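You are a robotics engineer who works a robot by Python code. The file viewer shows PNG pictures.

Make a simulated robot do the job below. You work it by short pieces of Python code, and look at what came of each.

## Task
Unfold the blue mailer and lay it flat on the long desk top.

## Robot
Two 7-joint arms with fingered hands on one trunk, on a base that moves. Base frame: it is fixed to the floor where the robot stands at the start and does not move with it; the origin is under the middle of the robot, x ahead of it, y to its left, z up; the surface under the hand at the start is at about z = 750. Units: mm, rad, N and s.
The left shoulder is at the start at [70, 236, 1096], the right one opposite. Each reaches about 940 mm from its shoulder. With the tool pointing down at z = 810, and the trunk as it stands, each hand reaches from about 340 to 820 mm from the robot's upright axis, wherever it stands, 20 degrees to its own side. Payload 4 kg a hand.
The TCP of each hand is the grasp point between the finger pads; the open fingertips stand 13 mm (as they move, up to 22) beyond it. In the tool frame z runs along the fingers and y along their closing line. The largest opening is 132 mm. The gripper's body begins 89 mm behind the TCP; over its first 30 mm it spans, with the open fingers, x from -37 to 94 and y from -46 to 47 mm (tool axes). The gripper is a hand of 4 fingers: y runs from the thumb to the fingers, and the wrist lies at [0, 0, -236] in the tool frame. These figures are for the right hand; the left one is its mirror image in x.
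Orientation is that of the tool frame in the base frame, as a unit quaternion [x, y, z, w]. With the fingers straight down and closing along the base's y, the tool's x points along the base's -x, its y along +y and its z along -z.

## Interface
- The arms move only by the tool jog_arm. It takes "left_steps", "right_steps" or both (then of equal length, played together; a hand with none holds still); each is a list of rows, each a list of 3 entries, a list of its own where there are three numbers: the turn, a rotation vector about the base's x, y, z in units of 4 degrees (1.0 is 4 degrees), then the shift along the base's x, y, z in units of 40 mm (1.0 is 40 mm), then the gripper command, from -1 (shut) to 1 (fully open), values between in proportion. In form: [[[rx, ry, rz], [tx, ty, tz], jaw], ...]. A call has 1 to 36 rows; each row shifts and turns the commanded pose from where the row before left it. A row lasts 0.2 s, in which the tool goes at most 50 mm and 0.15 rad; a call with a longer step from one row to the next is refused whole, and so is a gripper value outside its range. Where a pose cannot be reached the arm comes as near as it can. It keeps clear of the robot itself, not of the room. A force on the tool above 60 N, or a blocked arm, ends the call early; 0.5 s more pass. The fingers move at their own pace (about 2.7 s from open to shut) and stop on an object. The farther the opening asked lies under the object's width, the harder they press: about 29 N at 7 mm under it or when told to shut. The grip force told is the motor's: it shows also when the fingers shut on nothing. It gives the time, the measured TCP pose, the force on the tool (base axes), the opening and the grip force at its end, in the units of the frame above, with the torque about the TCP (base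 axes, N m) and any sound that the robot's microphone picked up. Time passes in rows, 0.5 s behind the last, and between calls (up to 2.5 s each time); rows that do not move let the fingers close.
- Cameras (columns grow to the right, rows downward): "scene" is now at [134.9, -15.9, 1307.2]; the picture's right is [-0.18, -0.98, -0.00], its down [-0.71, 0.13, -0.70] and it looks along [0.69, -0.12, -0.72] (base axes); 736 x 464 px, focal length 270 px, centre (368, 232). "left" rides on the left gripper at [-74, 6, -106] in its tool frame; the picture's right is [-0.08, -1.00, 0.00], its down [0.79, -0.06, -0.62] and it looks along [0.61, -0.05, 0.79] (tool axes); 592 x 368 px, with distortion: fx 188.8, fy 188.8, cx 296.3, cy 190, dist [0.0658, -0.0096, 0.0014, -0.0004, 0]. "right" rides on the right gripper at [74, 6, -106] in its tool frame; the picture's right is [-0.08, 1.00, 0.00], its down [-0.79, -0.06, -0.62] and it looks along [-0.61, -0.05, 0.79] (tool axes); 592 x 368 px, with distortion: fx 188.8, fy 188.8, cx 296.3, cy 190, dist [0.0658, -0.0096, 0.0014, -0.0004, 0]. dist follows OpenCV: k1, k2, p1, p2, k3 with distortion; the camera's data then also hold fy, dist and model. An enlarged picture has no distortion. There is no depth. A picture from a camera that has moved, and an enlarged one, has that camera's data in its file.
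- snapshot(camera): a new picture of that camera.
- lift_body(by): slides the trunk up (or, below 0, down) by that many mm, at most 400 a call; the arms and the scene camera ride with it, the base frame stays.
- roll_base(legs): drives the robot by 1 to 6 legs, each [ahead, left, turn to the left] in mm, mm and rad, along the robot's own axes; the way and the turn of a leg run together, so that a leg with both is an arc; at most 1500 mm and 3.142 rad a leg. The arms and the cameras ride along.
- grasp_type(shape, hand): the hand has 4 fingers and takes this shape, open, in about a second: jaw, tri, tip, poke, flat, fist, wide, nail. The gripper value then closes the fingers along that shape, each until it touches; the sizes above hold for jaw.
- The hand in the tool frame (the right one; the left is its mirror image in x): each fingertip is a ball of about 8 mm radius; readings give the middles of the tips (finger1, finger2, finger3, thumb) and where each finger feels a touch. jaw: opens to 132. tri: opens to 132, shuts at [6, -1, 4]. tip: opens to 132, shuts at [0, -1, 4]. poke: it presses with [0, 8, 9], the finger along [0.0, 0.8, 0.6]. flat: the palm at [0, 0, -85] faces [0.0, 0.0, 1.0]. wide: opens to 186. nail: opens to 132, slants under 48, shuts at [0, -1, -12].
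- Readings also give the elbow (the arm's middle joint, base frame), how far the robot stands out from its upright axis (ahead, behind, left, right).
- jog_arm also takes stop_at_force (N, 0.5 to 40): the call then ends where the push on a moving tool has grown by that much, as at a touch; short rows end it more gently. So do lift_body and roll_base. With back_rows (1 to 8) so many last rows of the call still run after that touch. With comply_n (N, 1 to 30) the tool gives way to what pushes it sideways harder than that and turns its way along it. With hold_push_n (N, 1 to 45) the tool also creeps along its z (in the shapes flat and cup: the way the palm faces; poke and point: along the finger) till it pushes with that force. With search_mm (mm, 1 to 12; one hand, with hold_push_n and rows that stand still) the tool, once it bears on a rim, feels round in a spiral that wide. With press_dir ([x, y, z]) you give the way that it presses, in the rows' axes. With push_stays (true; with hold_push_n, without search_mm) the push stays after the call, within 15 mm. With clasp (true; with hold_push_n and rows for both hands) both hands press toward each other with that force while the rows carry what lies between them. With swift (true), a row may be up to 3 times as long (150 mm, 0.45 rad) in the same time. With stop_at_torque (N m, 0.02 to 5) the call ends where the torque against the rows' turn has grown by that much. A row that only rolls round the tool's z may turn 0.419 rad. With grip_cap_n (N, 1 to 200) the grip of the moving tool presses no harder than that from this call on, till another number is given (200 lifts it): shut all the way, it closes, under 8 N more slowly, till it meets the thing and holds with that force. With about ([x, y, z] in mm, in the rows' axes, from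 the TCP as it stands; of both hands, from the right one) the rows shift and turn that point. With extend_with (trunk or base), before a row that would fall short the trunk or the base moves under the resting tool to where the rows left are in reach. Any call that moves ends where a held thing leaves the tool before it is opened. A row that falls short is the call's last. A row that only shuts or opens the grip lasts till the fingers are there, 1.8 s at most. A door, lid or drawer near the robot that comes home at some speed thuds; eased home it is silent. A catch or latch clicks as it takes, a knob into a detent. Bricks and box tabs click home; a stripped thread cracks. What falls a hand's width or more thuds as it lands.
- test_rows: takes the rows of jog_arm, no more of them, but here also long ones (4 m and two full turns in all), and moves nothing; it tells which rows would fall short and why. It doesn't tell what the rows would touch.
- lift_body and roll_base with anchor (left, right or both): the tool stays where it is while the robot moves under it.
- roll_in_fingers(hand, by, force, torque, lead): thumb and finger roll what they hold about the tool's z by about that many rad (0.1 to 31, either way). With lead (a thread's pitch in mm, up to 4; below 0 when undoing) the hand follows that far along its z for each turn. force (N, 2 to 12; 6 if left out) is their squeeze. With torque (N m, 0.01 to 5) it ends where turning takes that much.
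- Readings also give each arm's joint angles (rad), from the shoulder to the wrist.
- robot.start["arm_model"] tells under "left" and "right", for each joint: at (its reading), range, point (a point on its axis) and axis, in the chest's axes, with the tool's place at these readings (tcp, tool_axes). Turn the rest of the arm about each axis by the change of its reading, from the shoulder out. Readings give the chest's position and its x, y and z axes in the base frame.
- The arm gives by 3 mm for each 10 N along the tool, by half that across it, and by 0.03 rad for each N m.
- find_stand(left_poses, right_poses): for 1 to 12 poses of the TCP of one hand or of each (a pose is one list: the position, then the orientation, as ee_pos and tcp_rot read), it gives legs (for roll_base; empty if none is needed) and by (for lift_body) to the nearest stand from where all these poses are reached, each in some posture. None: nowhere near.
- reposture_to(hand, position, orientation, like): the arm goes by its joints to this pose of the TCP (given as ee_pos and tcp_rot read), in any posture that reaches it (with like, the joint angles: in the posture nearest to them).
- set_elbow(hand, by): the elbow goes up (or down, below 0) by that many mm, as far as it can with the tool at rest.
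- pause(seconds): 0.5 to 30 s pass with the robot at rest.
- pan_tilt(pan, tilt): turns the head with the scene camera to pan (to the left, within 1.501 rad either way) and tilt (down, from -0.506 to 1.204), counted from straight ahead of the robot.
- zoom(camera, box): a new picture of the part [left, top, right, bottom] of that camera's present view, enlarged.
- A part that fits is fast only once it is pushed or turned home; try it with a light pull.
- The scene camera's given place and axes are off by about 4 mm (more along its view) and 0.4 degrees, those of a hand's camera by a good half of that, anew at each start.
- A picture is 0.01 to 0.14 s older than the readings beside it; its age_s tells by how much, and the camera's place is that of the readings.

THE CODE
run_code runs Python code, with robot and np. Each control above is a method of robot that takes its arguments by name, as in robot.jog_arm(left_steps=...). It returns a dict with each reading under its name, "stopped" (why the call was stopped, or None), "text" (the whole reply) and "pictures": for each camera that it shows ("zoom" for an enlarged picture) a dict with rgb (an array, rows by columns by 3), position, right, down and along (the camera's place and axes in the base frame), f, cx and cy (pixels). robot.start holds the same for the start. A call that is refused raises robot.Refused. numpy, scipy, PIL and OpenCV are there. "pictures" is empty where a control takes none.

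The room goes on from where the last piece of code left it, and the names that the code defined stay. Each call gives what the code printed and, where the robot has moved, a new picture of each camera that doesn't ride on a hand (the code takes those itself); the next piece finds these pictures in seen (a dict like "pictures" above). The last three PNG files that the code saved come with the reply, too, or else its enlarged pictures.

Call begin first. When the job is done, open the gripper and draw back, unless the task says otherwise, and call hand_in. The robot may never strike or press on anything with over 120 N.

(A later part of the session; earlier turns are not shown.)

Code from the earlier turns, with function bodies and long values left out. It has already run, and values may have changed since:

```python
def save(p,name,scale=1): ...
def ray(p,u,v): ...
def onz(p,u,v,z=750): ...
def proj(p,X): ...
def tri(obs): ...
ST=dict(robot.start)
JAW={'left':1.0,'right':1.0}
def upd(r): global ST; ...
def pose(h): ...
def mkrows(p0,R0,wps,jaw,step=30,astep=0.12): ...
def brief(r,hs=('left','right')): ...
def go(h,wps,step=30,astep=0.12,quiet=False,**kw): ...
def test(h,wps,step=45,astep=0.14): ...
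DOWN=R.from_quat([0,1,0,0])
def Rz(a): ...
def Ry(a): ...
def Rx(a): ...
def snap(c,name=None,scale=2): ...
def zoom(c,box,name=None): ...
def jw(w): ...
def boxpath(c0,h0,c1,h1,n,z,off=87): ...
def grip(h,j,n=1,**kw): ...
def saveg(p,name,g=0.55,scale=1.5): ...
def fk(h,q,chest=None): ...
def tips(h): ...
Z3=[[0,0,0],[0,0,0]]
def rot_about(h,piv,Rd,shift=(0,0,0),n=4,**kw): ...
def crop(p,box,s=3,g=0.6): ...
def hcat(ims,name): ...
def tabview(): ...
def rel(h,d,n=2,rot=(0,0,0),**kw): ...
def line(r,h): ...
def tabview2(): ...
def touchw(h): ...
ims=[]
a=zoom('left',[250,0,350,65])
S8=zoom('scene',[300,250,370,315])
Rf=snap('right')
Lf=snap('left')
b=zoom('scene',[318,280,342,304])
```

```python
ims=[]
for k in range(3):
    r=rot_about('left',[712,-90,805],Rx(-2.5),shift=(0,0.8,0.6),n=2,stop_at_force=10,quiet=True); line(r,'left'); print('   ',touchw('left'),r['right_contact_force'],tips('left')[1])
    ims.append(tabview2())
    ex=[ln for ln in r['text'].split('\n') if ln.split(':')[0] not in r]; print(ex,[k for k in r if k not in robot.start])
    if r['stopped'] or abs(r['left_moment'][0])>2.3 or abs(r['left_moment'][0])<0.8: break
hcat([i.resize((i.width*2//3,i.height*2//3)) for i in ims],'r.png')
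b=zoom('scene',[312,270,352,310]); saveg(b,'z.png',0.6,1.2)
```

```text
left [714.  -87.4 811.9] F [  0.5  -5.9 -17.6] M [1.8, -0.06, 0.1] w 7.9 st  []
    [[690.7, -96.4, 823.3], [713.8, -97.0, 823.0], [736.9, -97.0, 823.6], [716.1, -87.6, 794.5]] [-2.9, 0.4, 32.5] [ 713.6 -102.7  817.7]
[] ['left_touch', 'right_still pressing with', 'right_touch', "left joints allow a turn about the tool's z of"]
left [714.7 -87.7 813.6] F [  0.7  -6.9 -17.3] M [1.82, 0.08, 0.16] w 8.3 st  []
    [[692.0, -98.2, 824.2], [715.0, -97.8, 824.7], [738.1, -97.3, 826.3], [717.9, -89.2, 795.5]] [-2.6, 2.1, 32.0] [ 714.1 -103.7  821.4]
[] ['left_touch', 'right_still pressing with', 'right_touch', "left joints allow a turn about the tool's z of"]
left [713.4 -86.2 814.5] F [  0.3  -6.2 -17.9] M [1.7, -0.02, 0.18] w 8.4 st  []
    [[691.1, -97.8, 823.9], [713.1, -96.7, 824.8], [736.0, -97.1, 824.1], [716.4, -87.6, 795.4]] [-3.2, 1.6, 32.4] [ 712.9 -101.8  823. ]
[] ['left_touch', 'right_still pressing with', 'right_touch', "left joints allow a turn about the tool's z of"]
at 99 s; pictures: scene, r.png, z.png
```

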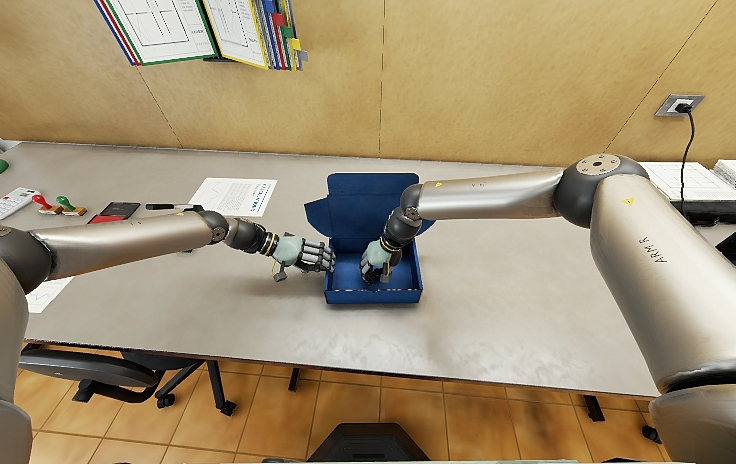

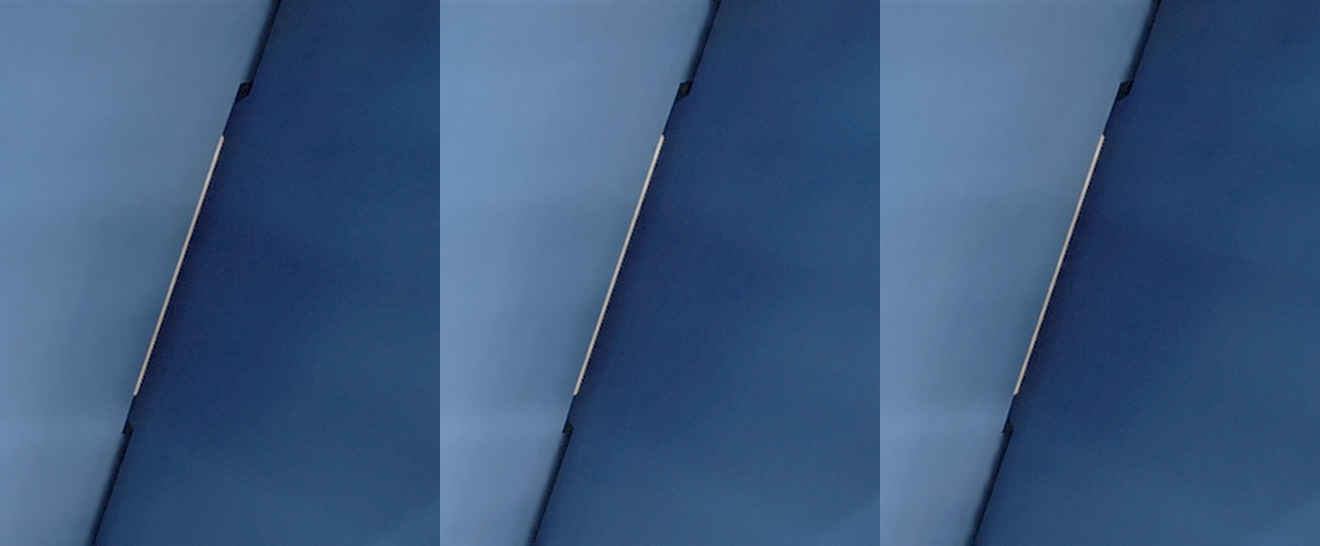

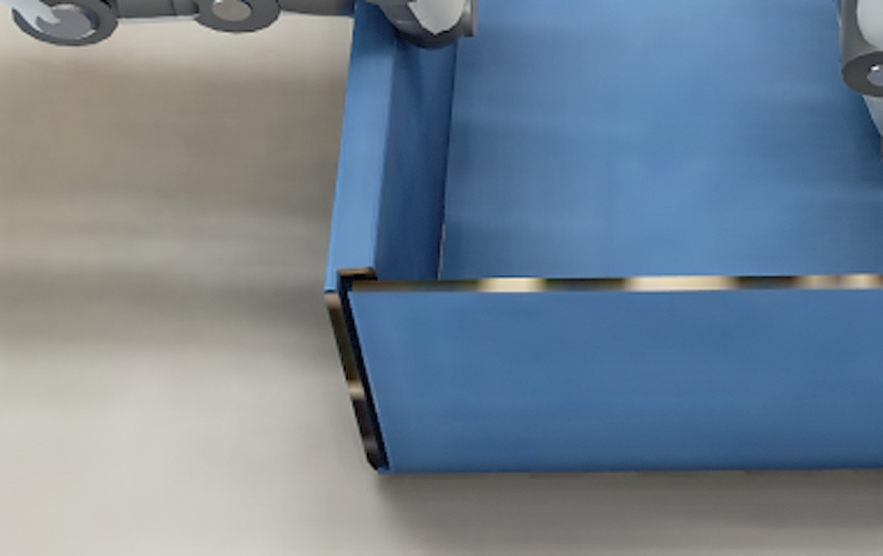

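```python
def tabview3():
    p=zoom('right',[430,35,475,112]); im=crop(p,(0,0,p['rgb'].shape[1],p['rgb'].shape[0]),2.4,0.4); return im.crop((im.width//2-230,0,im.width//2+230,im.height))
ims=[tabview3()]
b1=zoom('scene',[312,270,352,310])
r=rot_about('left',[712,-90,805],Rx(8),shift=(0,-2,-2),n=3,quiet=True); line(r,'left')
ims.append(tabview3())
grip('left',jw(30),3)
ims.append(tabview3())
hcat(ims,'r.png')
b2=zoom('scene',[312,270,352,310]); hcat([crop(b1,(200,100,500,420),2.5,0.6),crop(b2,(200,100,500,420),2.5,0.6)],'z.png')
```

```text
left [713.5 -88.2 816.6] F [  1.5  -1.9 -12.9] M [0.83, 0.05, 0.03] w 8.2 st  []
t=102.8 stopped=None
  left pos [712.9 -88.5 815.5] F [ 0.2 -0.2  0. ] M [0.01, -0.03, 0.0] w 31.3 g 0.0
  left_mean force: [-0.65, 0.42, -0.38]
  left hand out of reach, approached as far as the arm can: row 1 (row 1: the arm can't take that pose from this posture; short by 0.0 mm and 0.052 rad)
  right_mean force: [-0.84, 1.71, 30.95]
  right_still pressing with: 32
  right_touch: [[24.5, -4.0, 11.5], [1.1, 7.6, 11.8], [-21.2, -2.7, 12.0], None]
  left joints allow a turn about the tool's z of: [4.189, -2.443]
at 103 s; pictures: scene, r.png, z.png
```

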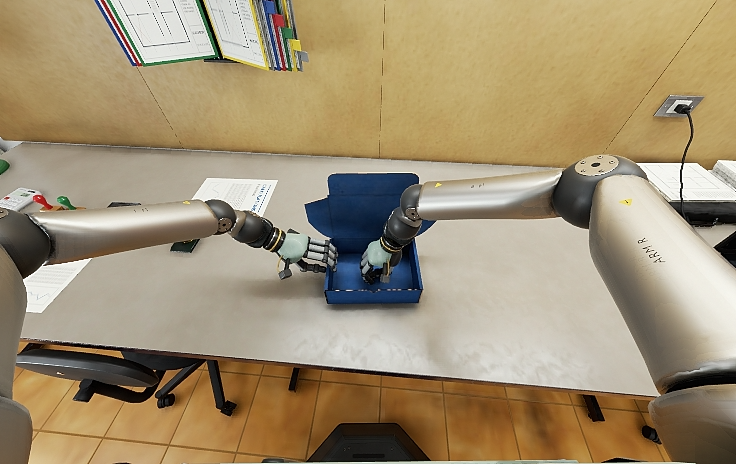

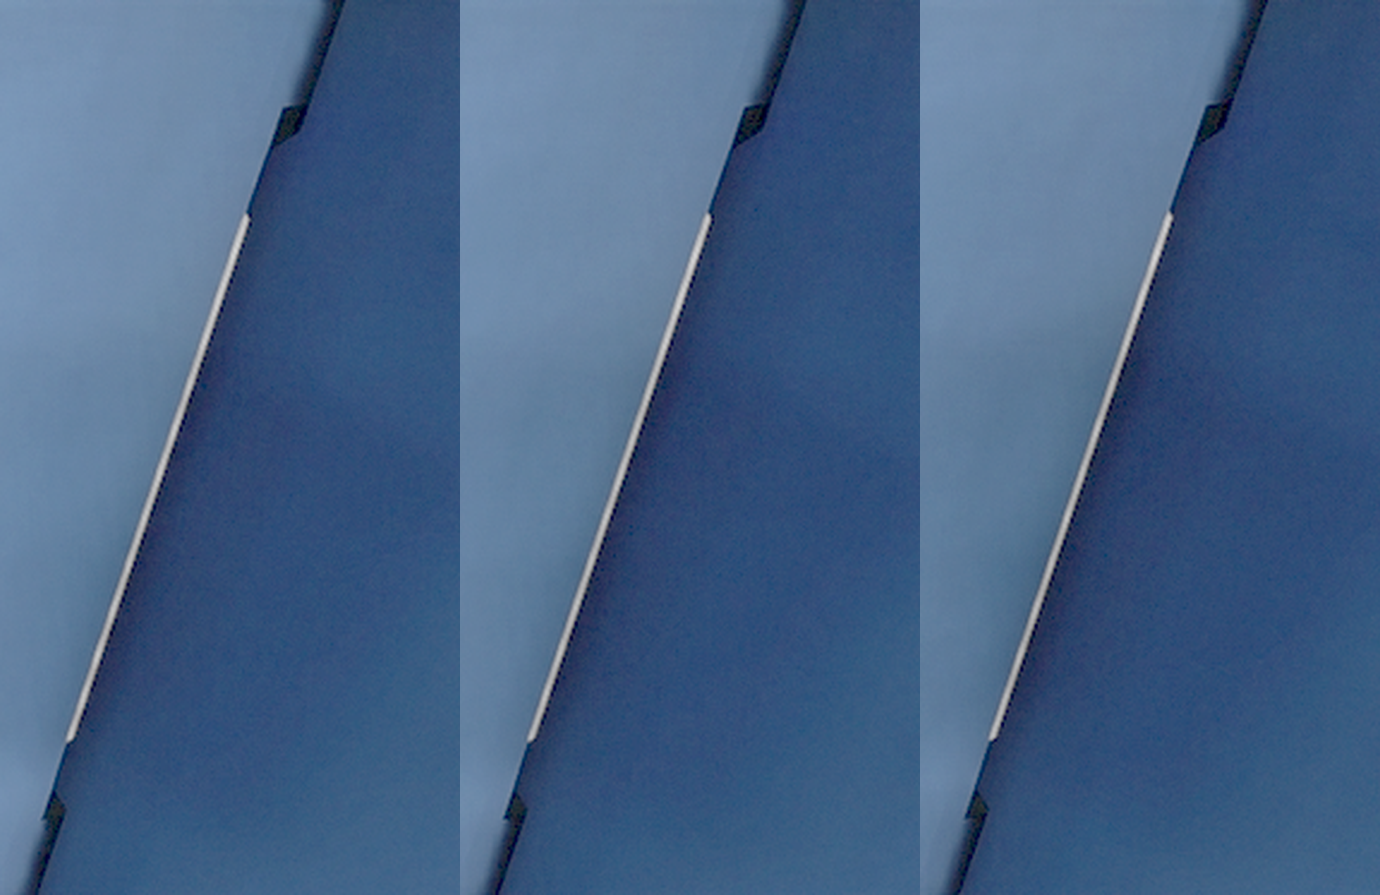

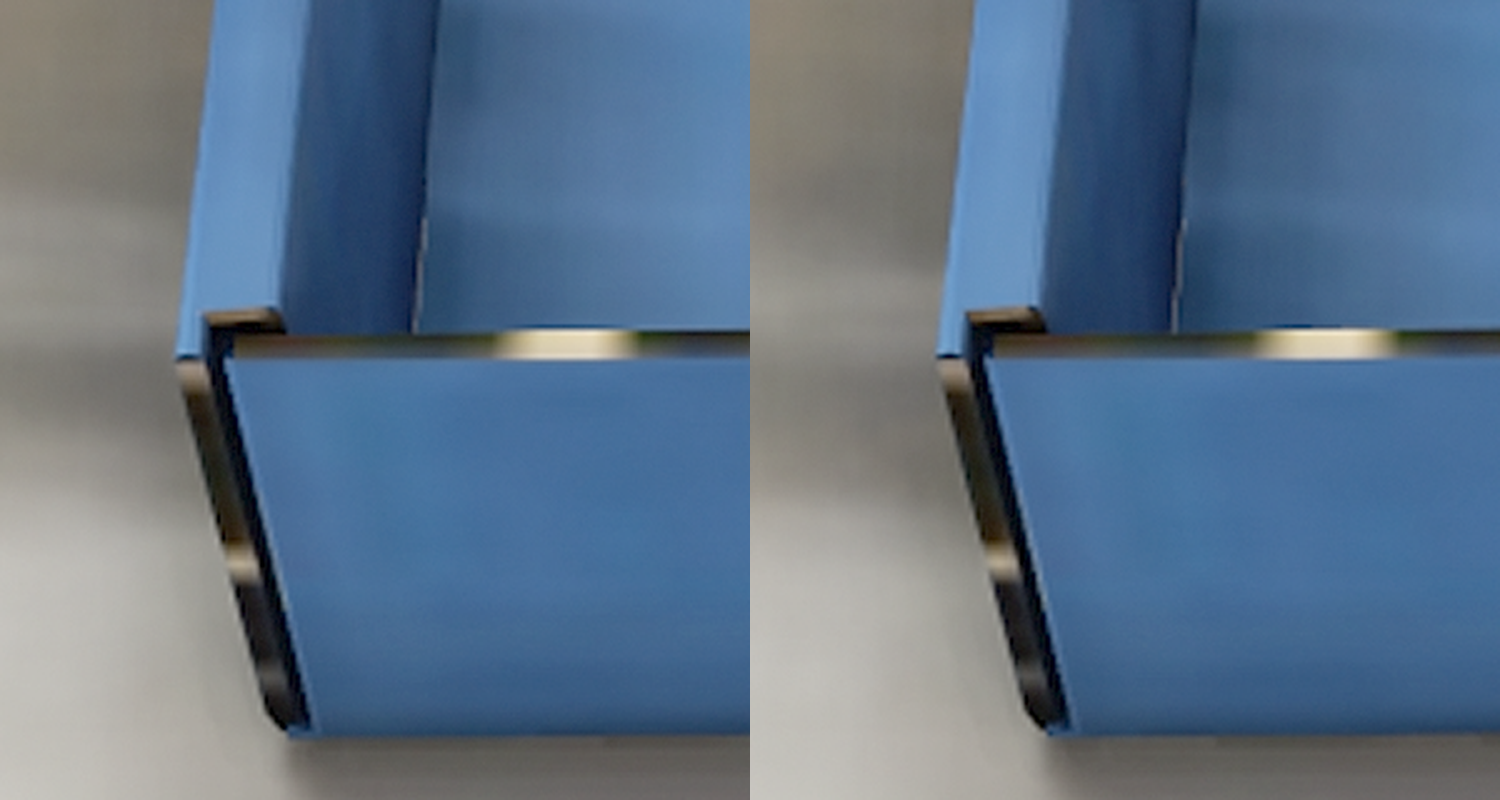

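```python
go('left',[([712,-88,842],Rx(-25)*Rz(180)*DOWN)],step=10,astep=0.1,quiet=True)
go('left',[([712,-71,842],Rz(180)*DOWN)],step=10,astep=0.1,quiet=True)
print(tips('left'))
r=go('left',[([712,-71,822],None)],step=2,stop_at_force=3)
r=upd(robot.pause(seconds=1)); print(tips('left'),touchw('left'),r.get('left_mean force'))
Lf=snap('left'); saveg(Lf,'l.png',0.7,2)
```

```text
[[688.6 -94.2 836.2]
 [711.3 -95.2 836.8]
 [735.4 -93.6 836.2]
 [711.6 -46.6 836.8]]
t=106.5 stopped=stopped in row 3 (left hand): the force on the tool changed by as much as was asked; the commanded pose now lies on the row's line, as far along as the tool got
  left pos [711.1 -71.9 841.9] F [0.1 0.2 0.3] M [0.0, -0.01, -0.01] w 30.9 g 0.1
  left_touch: [None, None, [27.1, 22.1, 14.2], None]
  right_still pressing with: 32
  right_touch: [[25.3, -3.2, 10.9], [1.3, 7.0, 10.8], [-20.8, -2.8, 11.6], None]
  left joints allow a turn about the tool's z of: [4.363, -1.92]
  stopped in row 3 (left hand): the force on the tool changed by as much as was asked; the commanded pose now lies on the row's line, as far along as the tool got
[[687.7 -94.8 836.7]
 [710.4 -95.8 837.3]
 [734.5 -94.2 836.7]
 [710.7 -47.2 837.2]] [None, None, [738.7, -92.8, 827.9], None] [-0.12, 0.11, 0.13]
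at 108 s; pictures: scene, l.png
```

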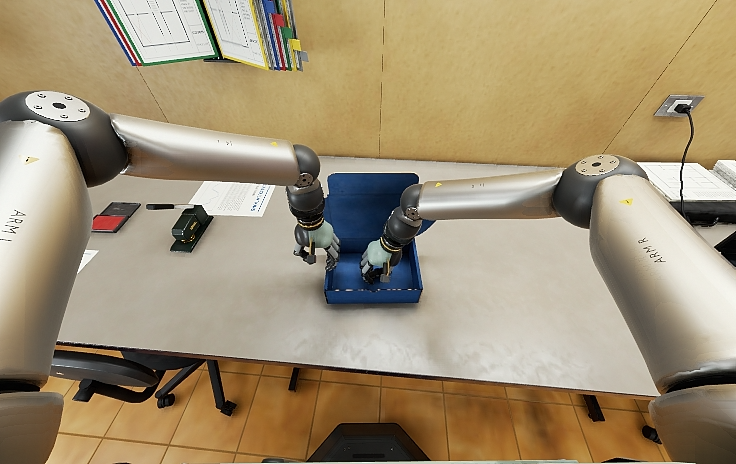

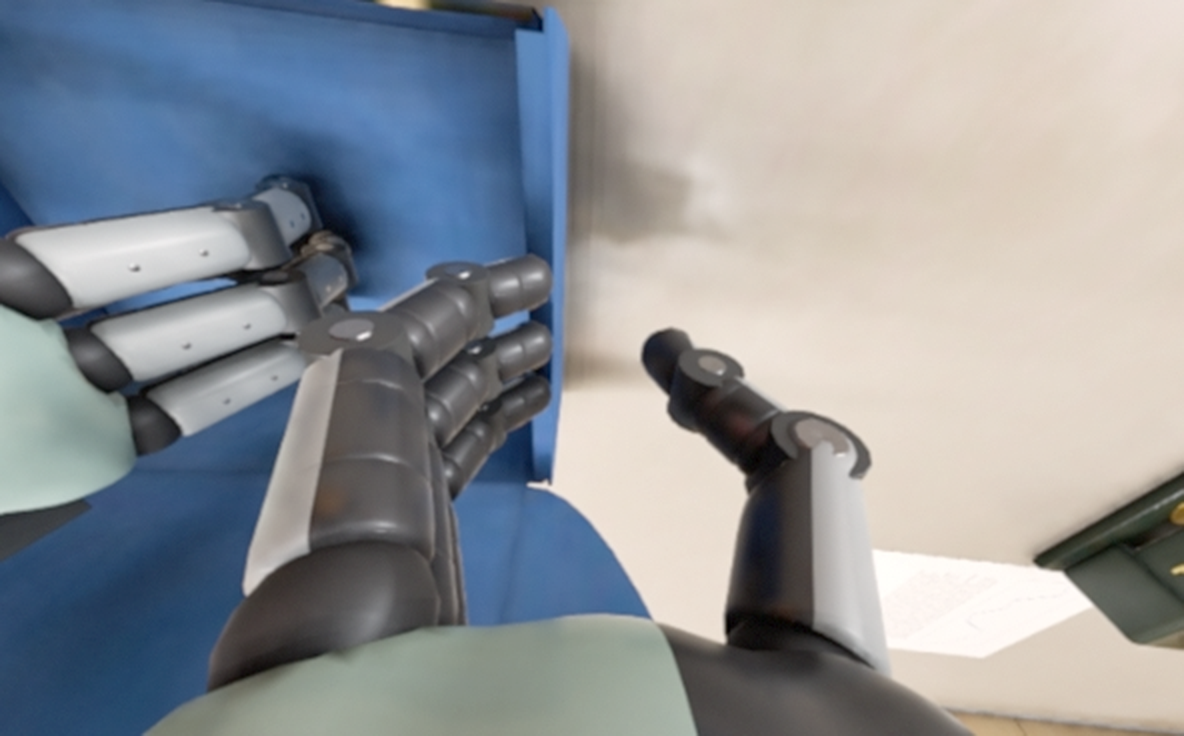

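```python
def upd(r):
    global ST
    for k in('left_touch','right_touch'): ST.pop(k,None)
    for k,v in r.items():
        if k not in('pictures',): ST[k]=v
    return r
a2=zoom('left',[230,0,310,50]); saveg(a2,'a.png',0.5,1.5)
print('strip corner',tri([(a,190/1.5,40/1.5),(Lf,517/2,30/2)]))
r=upd(robot.jog_arm(left_steps=[Z3+[JAW['left']]]*8,hold_push_n=2,press_dir=[0,0,-1])); print(r['left_ee_pos'],tips('left'),touchw('left'),r.get('left_mean force'))
r=rel('left',[0,0,8])
```

```text
strip corner (array([630.7, -95.4, 826.1]), [0.4, 0.4])
[710.8, -71.7, 841.8] [[687.6 -94.6 836.5]
 [710.3 -95.6 837.1]
 [734.4 -94.  836.5]
 [710.6 -47.  837.1]] [None, None, [736.4, -93.2, 827.7], None] [0.19, -0.46, 1.74]
at 110 s; pictures: scene, a.png
```

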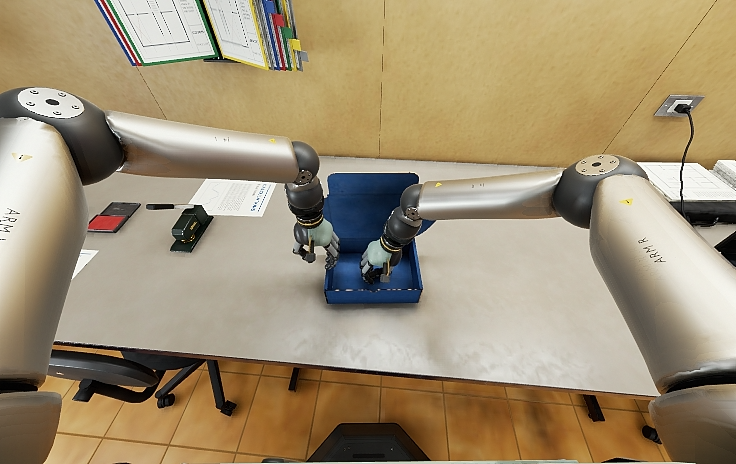

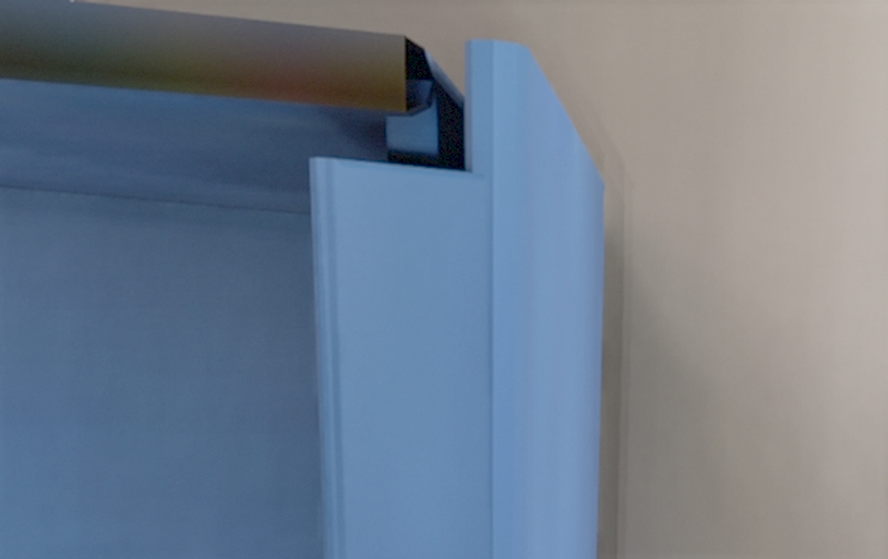

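```python
r=upd(robot.jog_arm(right_steps=[Z3+[-1.0]]*6,hold_push_n=40,press_dir=[0,0,-1],push_stays=True)); print(r['right_contact_force'],r['right_ee_pos'])
ims=[tabview2()]
go('left',[([712,-92.5,850],Rx(-14)*Rz(180)*DOWN),([712,-92.5,823],None)],step=6,astep=0.08,quiet=True)
print(tips('left'))
grip('left',-1,4,grip_cap_n=29); print(touchw('left'))
ims.append(tabview2())
hcat([i.resize((i.width*2//3,i.height*2//3)) for i in ims],'r.png')
```

```text
[-3.1, 1.9, 39.0] [713.0, -210.9, 764.3]
[[ 689.1 -115.3  822. ]
 [ 711.8 -116.2  823.1]
 [ 735.9 -114.8  822.6]
 [ 712.4  -68.9  811.7]]
t=115.9 stopped=None
  left pos [712.9 -92.3 821.9] F [-0.1 -0.9  0.6] M [0.03, 0.02, -0.04] w 5.4 g 28.8
  left_mean force: [0.09, -0.33, 0.32]
  left_touch: [[-23.3, 5.0, 4.2], [0.5, 4.5, 4.0], [23.0, 4.2, 4.6], [-0.6, -6.0, 4.0]]
  right_mean force: [-2.68, 0.91, 39.03]
  right_still pressing with: 40
  right_touch: [[25.4, -2.1, 10.5], [1.9, 6.9, 11.3], [-20.7, -3.6, 11.7], None]
  left joints allow a turn about the tool's z of: [4.363, -2.094]
[[689.6, -98.1, 818.9], [713.4, -97.6, 819.1], [735.9, -97.5, 818.6], [712.4, -87.4, 816.6]]
at 116 s; pictures: scene, r.png
```

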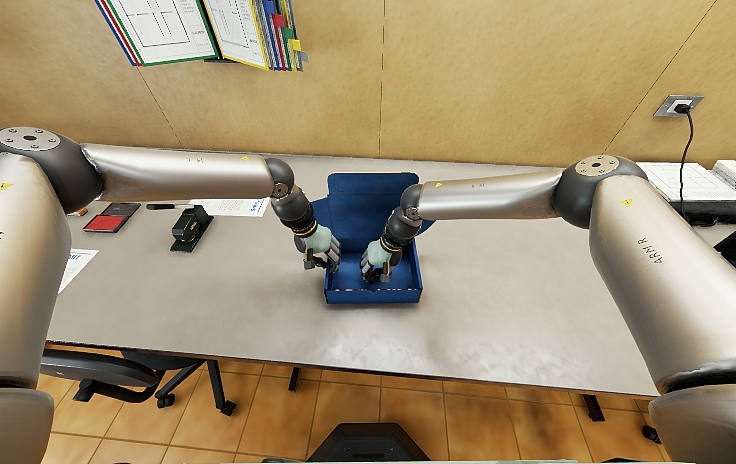

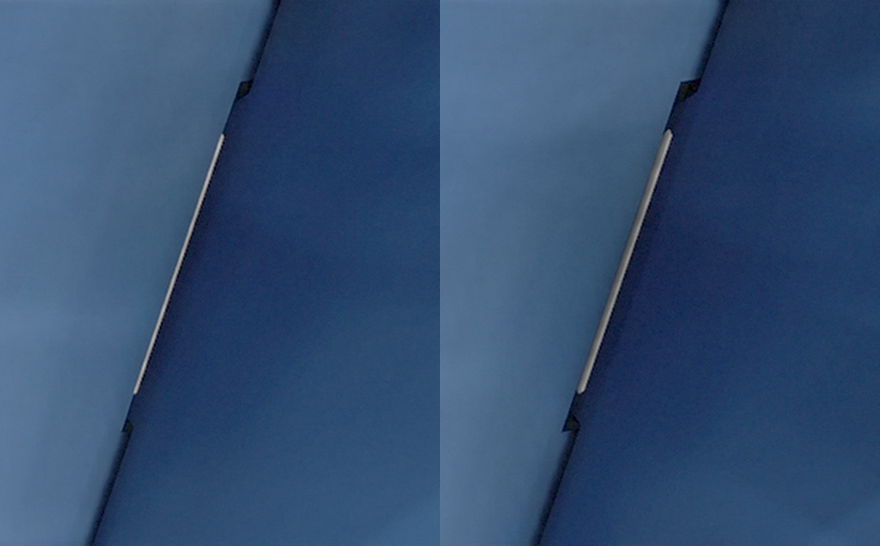

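```python
ims=[]
for k in range(5):
    r=rot_about('left',[712,-88,817],Rx(-4),shift=(0,-0.3,1.6),n=2,stop_at_force=12,quiet=True); line(r,'left'); print('   ',touchw('left'),r['right_contact_force'],tips('left')[1])
    ims.append(tabview2())
    if r['stopped'] or abs(r['left_moment'][0])>1.5 or r['left_contact_force'][2]<-21: break
hcat([i.resize((i.width*3//5,i.height*3//5)) for i in ims],'r.png')
b=zoom('scene',[312,270,352,310]); saveg(b,'z.png',0.6,1.2)
```

```text
left [712.8 -92.  822.2] F [ 3.3  0.5 -5. ] M [0.11, -0.01, 0.0] w 5.3 st  []
    [[690.0, -97.6, 819.7], [713.3, -97.4, 819.7], [735.5, -97.6, 819.3], [712.2, -87.7, 815.9]] [-3.5, 1.5, 38.4] [ 712.  -102.7  820.2]
left [712.9 -91.4 822.3] F [ 1.3 -0.2 -8.4] M [0.18, -0.06, -0.01] w 4.6 st  []
    [[689.9, -98.3, 821.4], [713.7, -97.9, 820.6], [735.4, -97.5, 820.8], [713.4, -88.2, 815.9]] [-4.1, 0.6, 38.6] [ 713.3 -102.9  819.8]
left [712.4 -91.3 822.9] F [  1.6   1.5 -12.2] M [0.18, -0.06, 0.01] w 4.4 st  []
    [[689.5, -97.1, 822.7], [711.9, -97.8, 821.6], [735.6, -97.5, 821.5], [712.8, -87.5, 814.6]] [-3.4, 0.3, 39.3] [ 712.8 -103.   821.2]
left [712.1 -92.2 825.6] F [  1.3   0.2 -13.8] M [0.25, -0.01, -0.02] w 3.7 st  []
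    [[689.1, -97.9, 825.3], [712.5, -97.2, 825.0], [735.4, -97.0, 824.1], [711.5, -88.9, 815.0]] [-4.4, 0.2, 41.4] [ 712.4 -102.9  825.4]
left [712.3 -90.9 825.8] F [ -1.6   0.7 -16.6] M [0.31, -0.05, -0.02] w 3.3 st  []
    [[689.7, -96.6, 826.2], [711.7, -96.5, 823.9], [735.3, -96.5, 824.4], [711.7, -87.8, 816.5]] [-3.8, 0.2, 40.8] [ 712.6 -101.6  826.4]
at 121 s; pictures: scene, r.png, z.png
```

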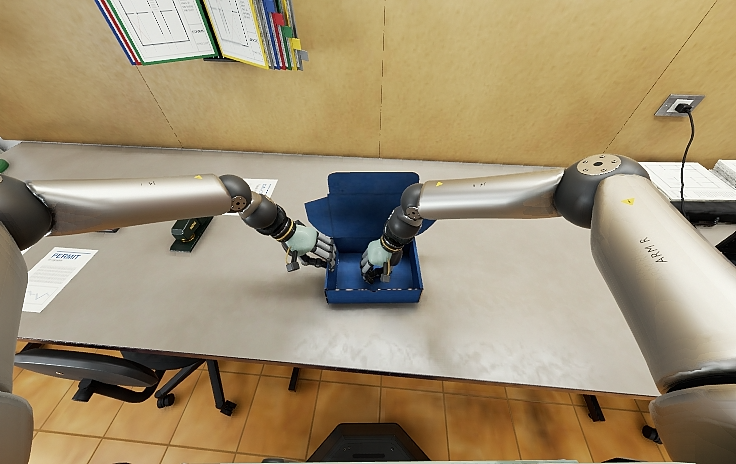

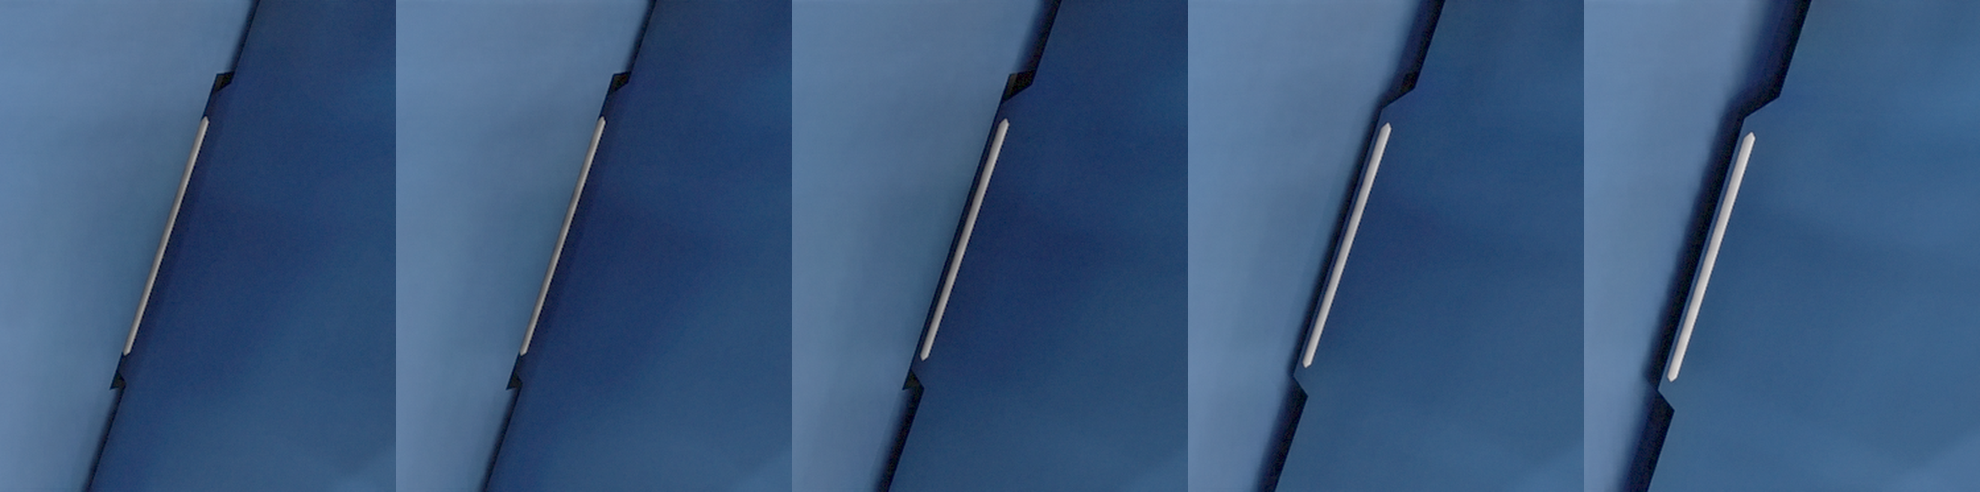

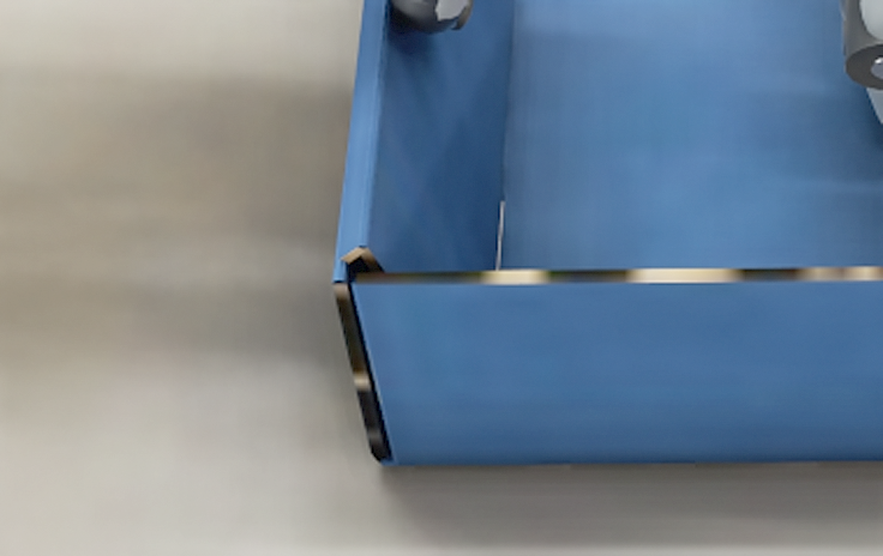

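```python
r=rel('left',[0,0,-3]); line(r,'left')
grip('left',jw(40),3)
go('left',[([712,-80,860],None)],step=8)
Rf=snap('right'); saveg(Rf,'r.png',0.6,2)
Lf=snap('left'); saveg(Lf,'l.png',0.7,2)
b=zoom('scene',[305,235,385,315]); saveg(b,'z.png',0.6,1.2)
```

```text
left [712.5 -91.  825.8] F [ -1.8   1.1 -11.2] M [0.28, 0.03, -0.03] w 3.3 st  []
t=124.5 stopped=None
  left pos [712.6 -92.7 825.8] F [ 0.5  1.  -0.4] M [0.04, -0.03, -0.01] w 40.4 g 0.0
  left_mean force: [-0.92, 1.21, -1.23]
  right_mean force: [-2.4, 0.69, 39.3]
  right_still pressing with: 40
  right_touch: [[24.6, -2.2, 10.0], [2.4, 7.0, 11.1], [-20.4, -2.9, 11.5], None]
  left joints allow a turn about the tool's z of: [4.189, -2.269]
t=126.0 stopped=None
  left pos [710.5 -77.5 862.9] F [ 0.4 -0.5  0.1] M [0.0, 0.0, 0.0] w 40.4 g 0.2
  right_still pressing with: 40
  right_touch: [[24.9, -2.6, 10.9], [1.6, 6.8, 11.0], [-21.0, -3.5, 12.6], None]
  left joints allow a turn about the tool's z of: [4.189, -2.269]
at 126 s; pictures: scene, r.png, l.png, z.png
```

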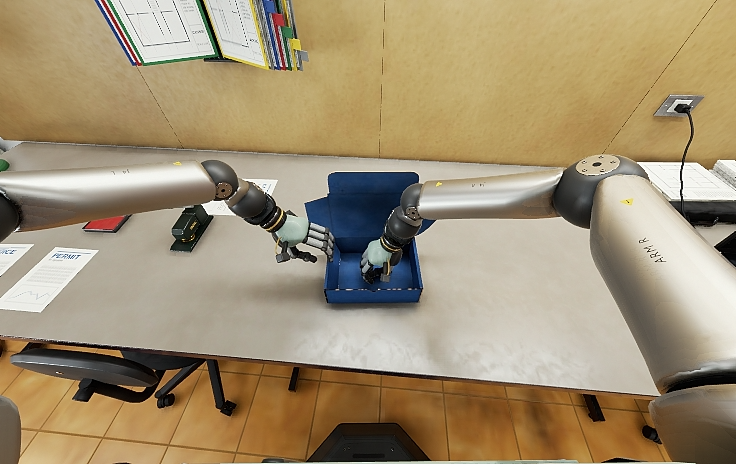

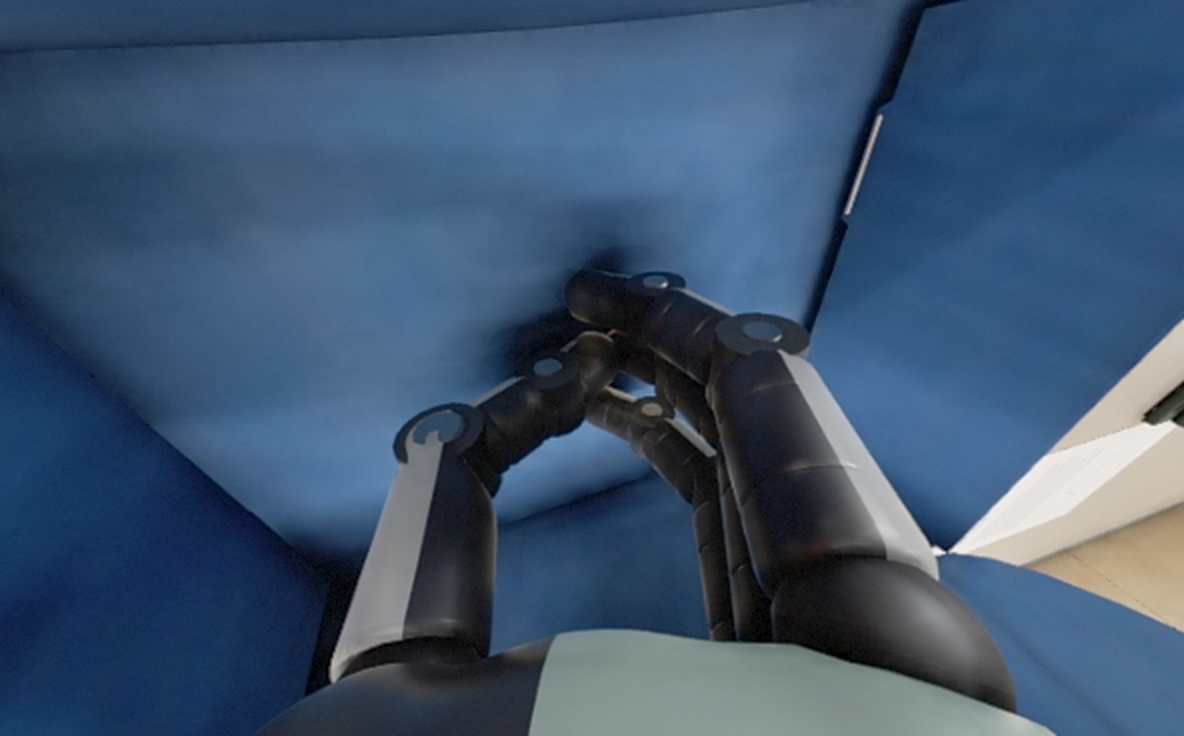

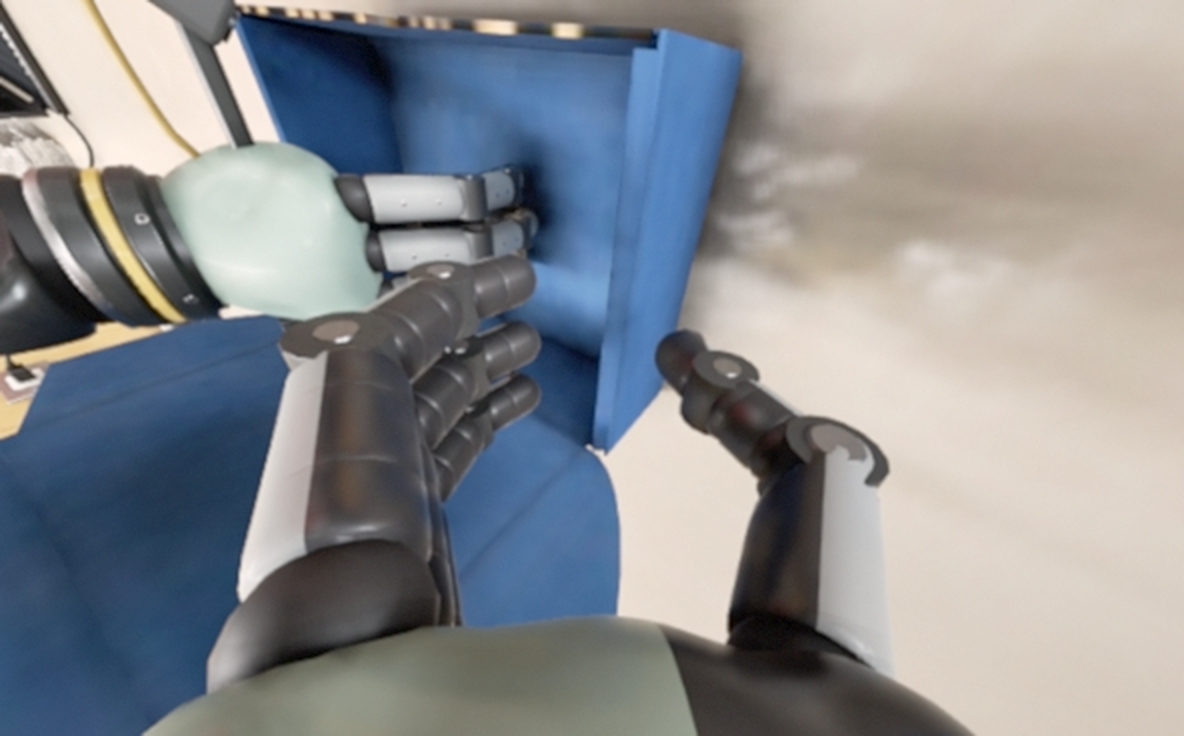

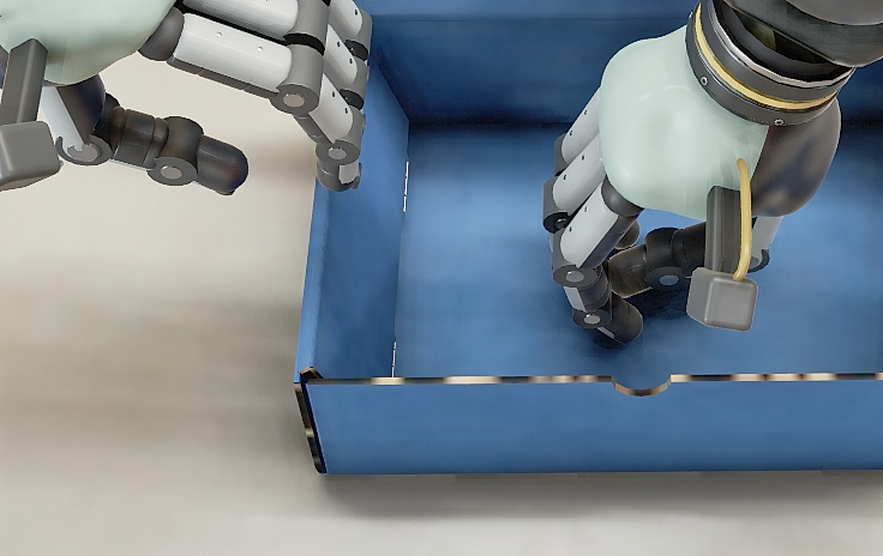

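```python
def tipwp(h,P,Rr,i=1):
    t=np.array(ST[h+'_fingertips'][i]); return (np.array(P,float)-Rr.apply(t),Rr)
LB=Rz(180)*DOWN
grip('left',jw(60),2)
Rr=Rx(-25)*LB
go('left',[tipwp('left',[712,-108,850],Rr),tipwp('left',[712,-108,830],Rr)],step=8,quiet=True); print(tips('left'))
H=np.array([712,-89,751.5]); v=np.array([0,-101,831])-H*[0,1,1]
ims=[]
for al in (3,7,11):
    P=H+Rx(-al).apply(v)
    r=go('left',[tipwp('left',P,Rr)],step=3,stop_at_force=8,quiet=True); line(r,'left'); print('   ',touchw('left'),tips('left')[1])
    b=zoom('scene',[300,240,375,315]); ims.append(crop(b,(150,0,600,464),1.2,0.6))
hcat(ims,'z.png')
```

```text
t=127.1 stopped=None
  left pos [710.3 -77.6 862.6] F [ 0.  -0.3 -0.4] M [0.0, -0.01, 0.01] w 58.6 g 0.1
  left_mean force: [-0.02, -0.03, -0.36]
  right_mean force: [-2.4, 0.64, 39.07]
  right_still pressing with: 40
  right_touch: [[24.4, -2.8, 10.9], [1.7, 7.6, 10.9], [-20.8, -3.5, 12.5], None]
  left joints allow a turn about the tool's z of: [4.189, -2.269]
[[ 690.4 -109.9  830.7]
 [ 713.3 -109.4  829.8]
 [ 736.3 -108.8  830.6]
 [ 713.3  -40.2  798.7]]
left [711.8 -61.8 820.1] F [ 0.  -2.6  0.4] M [0.02, -0.01, 0.03] w 60.6 st  []
    [[688.2, -95.0, 828.2], [711.9, -94.3, 828.2], [735.1, -93.1, 828.0], None] [711.3 -99.9 831.9]
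left [713.  -53.2 823.5] F [-0.3 -3.   5.1] M [-0.18, 0.03, 0.0] w 60.4 st  []
    [[689.6, -90.8, 828.3], [713.0, -90.4, 829.9], [735.9, -90.3, 829.6], None] [712.6 -91.2 835.6]
left [712.8 -51.3 822.1] F [ 1.1 -6.9 10.4] M [-0.33, 0.05, 0.04] w 61.4 st  []
    [[688.2, -93.7, 826.3], [710.6, -93.6, 827.8], [733.2, -92.4, 828.2], None] [713.4 -89.  834.5]
at 133 s; pictures: scene, z.png
```

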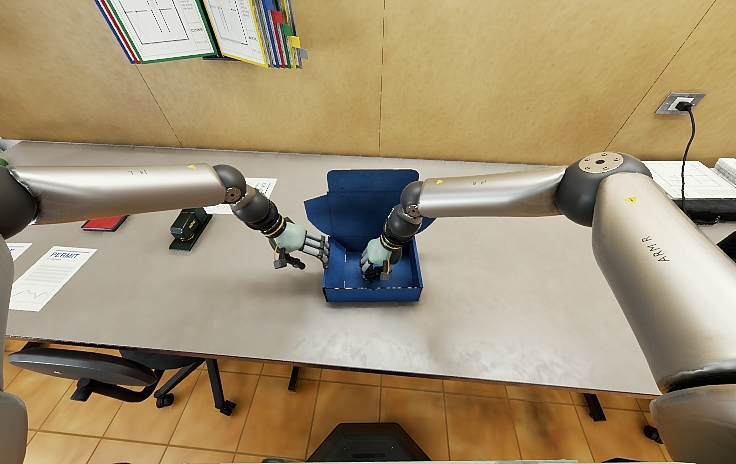

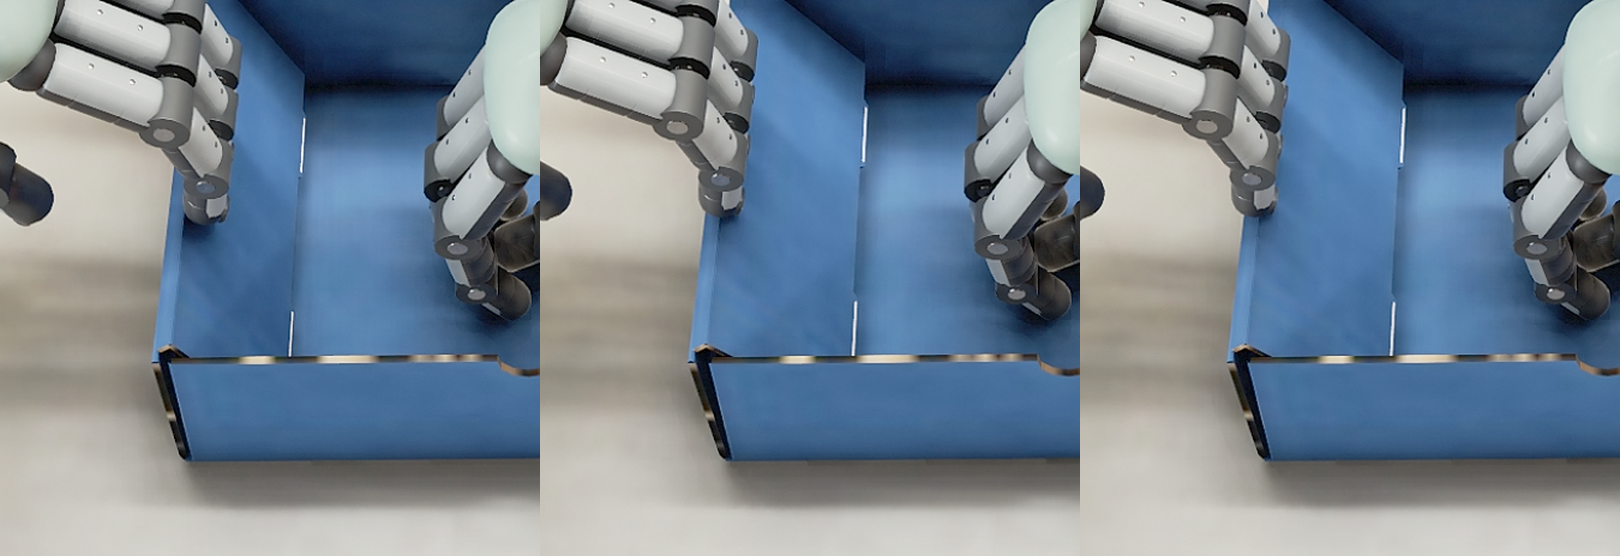

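```python
r=rel('left',[0,-5,10],n=3); line(r,'left')
go('left',[([712,-130,880],LB)],step=15,astep=0.1,quiet=True)
Lf=snap('left'); saveg(Lf,'l.png',0.7,2)
Rf=snap('right'); saveg(Rf,'r.png',0.6,2)
```

```text
left [712.4 -51.7 827.9] F [-1.9 -1.   1.3] M [-0.08, -0.03, 0.0] w 55.2 st  []
at 136 s; pictures: scene, l.png, r.png
```

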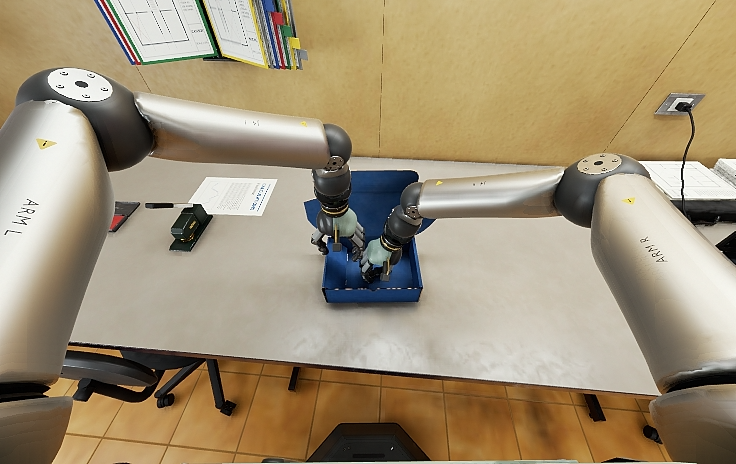

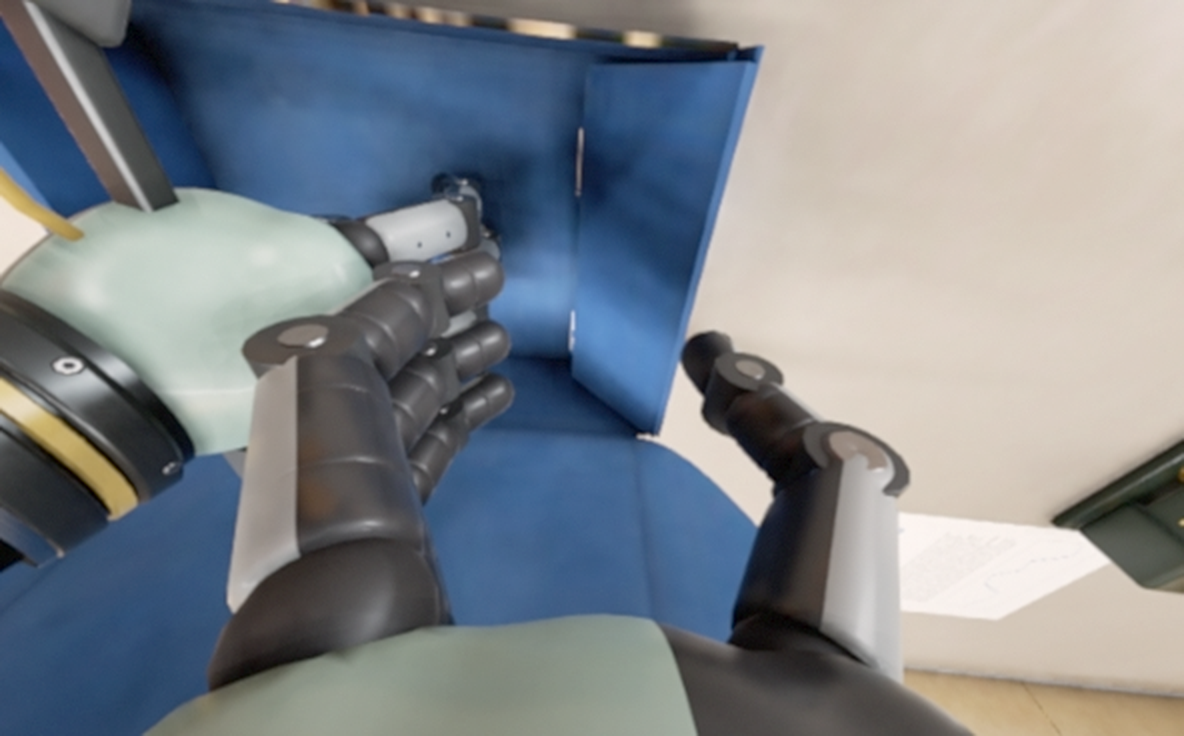

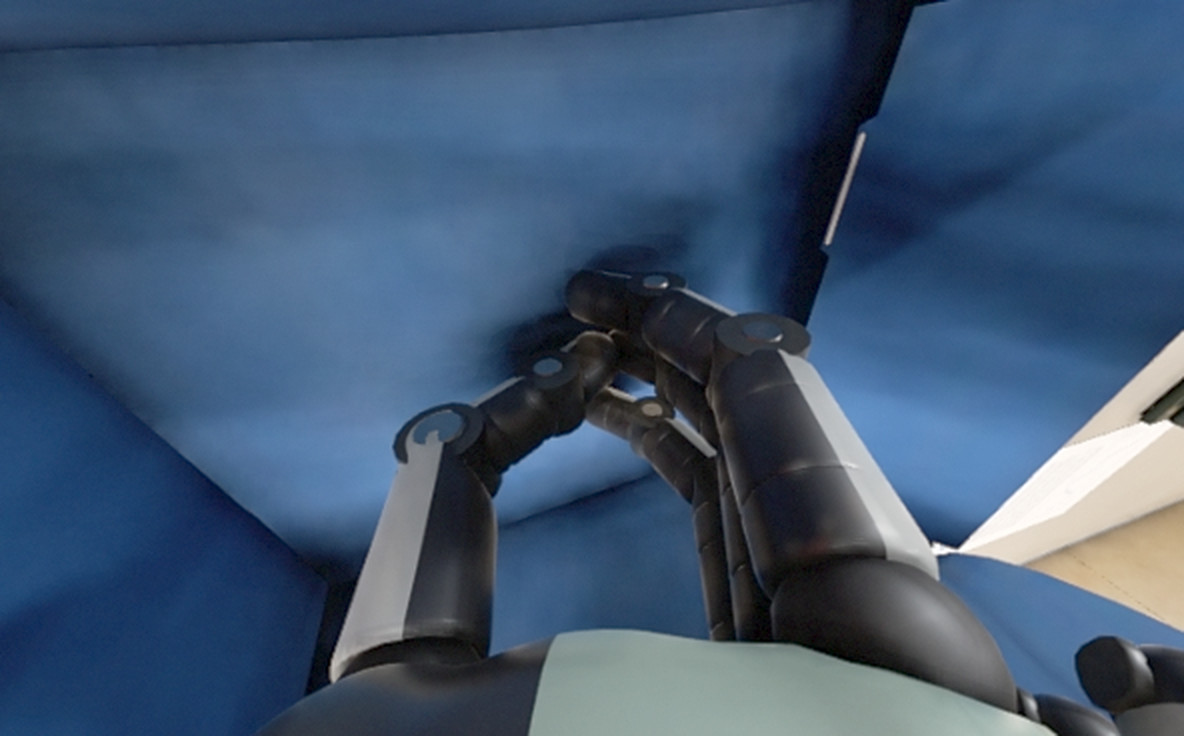

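```python
print('tab near',tri([(Lf,581/2,129/2),(Rf,863/2,133/2)]))
print('tab far',tri([(Lf,578/2,195/2),(Rf,828/2,244/2)]))
print('corner',tri([(Lf,589/2,66/2),(Rf,915/2,6/2)]))
print('ridge',onz(Lf,747/2,62/2,829),onz(Lf,650/2,432/2,829))
print(ST['left_contact_force'],ST['right_contact_force'])
r=rel('right',[0,0,20],n=3); line(r,'right')
go('right',[([712,-268,782],Rx(12)*DOWN)],step=15,quiet=True)
go('right',[([712,-268,768],None)],step=5,stop_at_force=5,quiet=True)
r=upd(robot.jog_arm(right_steps=[Z3+[-1.0]]*7,hold_push_n=25,press_dir=[0,0,-1],push_stays=True)); brief(r)
Rf=snap('right'); saveg(Rf,'r.png',0.6,2)
```

```text
tab near (array([ 655.9, -139.3,  780.2]), [0.3, 0.3])
tab far (array([ 682.4, -139.4,  781. ]), [0.6, 0.6])
corner (array([ 634.7, -137.2,  780.4]), [0.1, 0.1])
ridge [631.2 -88.7 829. ] [794.7 -89.9 829. ]
[-0.1, 0.5, 0.2] [-3.1, 1.4, 41.2]
right [ 709.6 -215.   765.3] F [ 0.  -0.1  2.7] M [0.0, 0.02, -0.01] w 0.0 st  []
t=141.0 stopped=None
  left pos [ 713.2 -130.2  879.1] F [0.6 0.8 0.8] M [0.0, 0.03, 0.02] w 59.6 g 0.0
  right pos [ 713.6 -267.3  764.7] F [-3.5 -1.9 24. ] M [0.18, 0.03, 0.02] w 0.0 g 10.0
  left_mean force: [0.04, -0.12, -0.04]
  right_mean force: [-3.04, -1.76, 19.72]
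  right_still pressing with: 25
  right_touch: [None, [0.2, 5.8, 11.3], None, None]
  right joints allow a turn about the tool's z of: [2.094, -4.363]
at 141 s; pictures: scene, r.png
```

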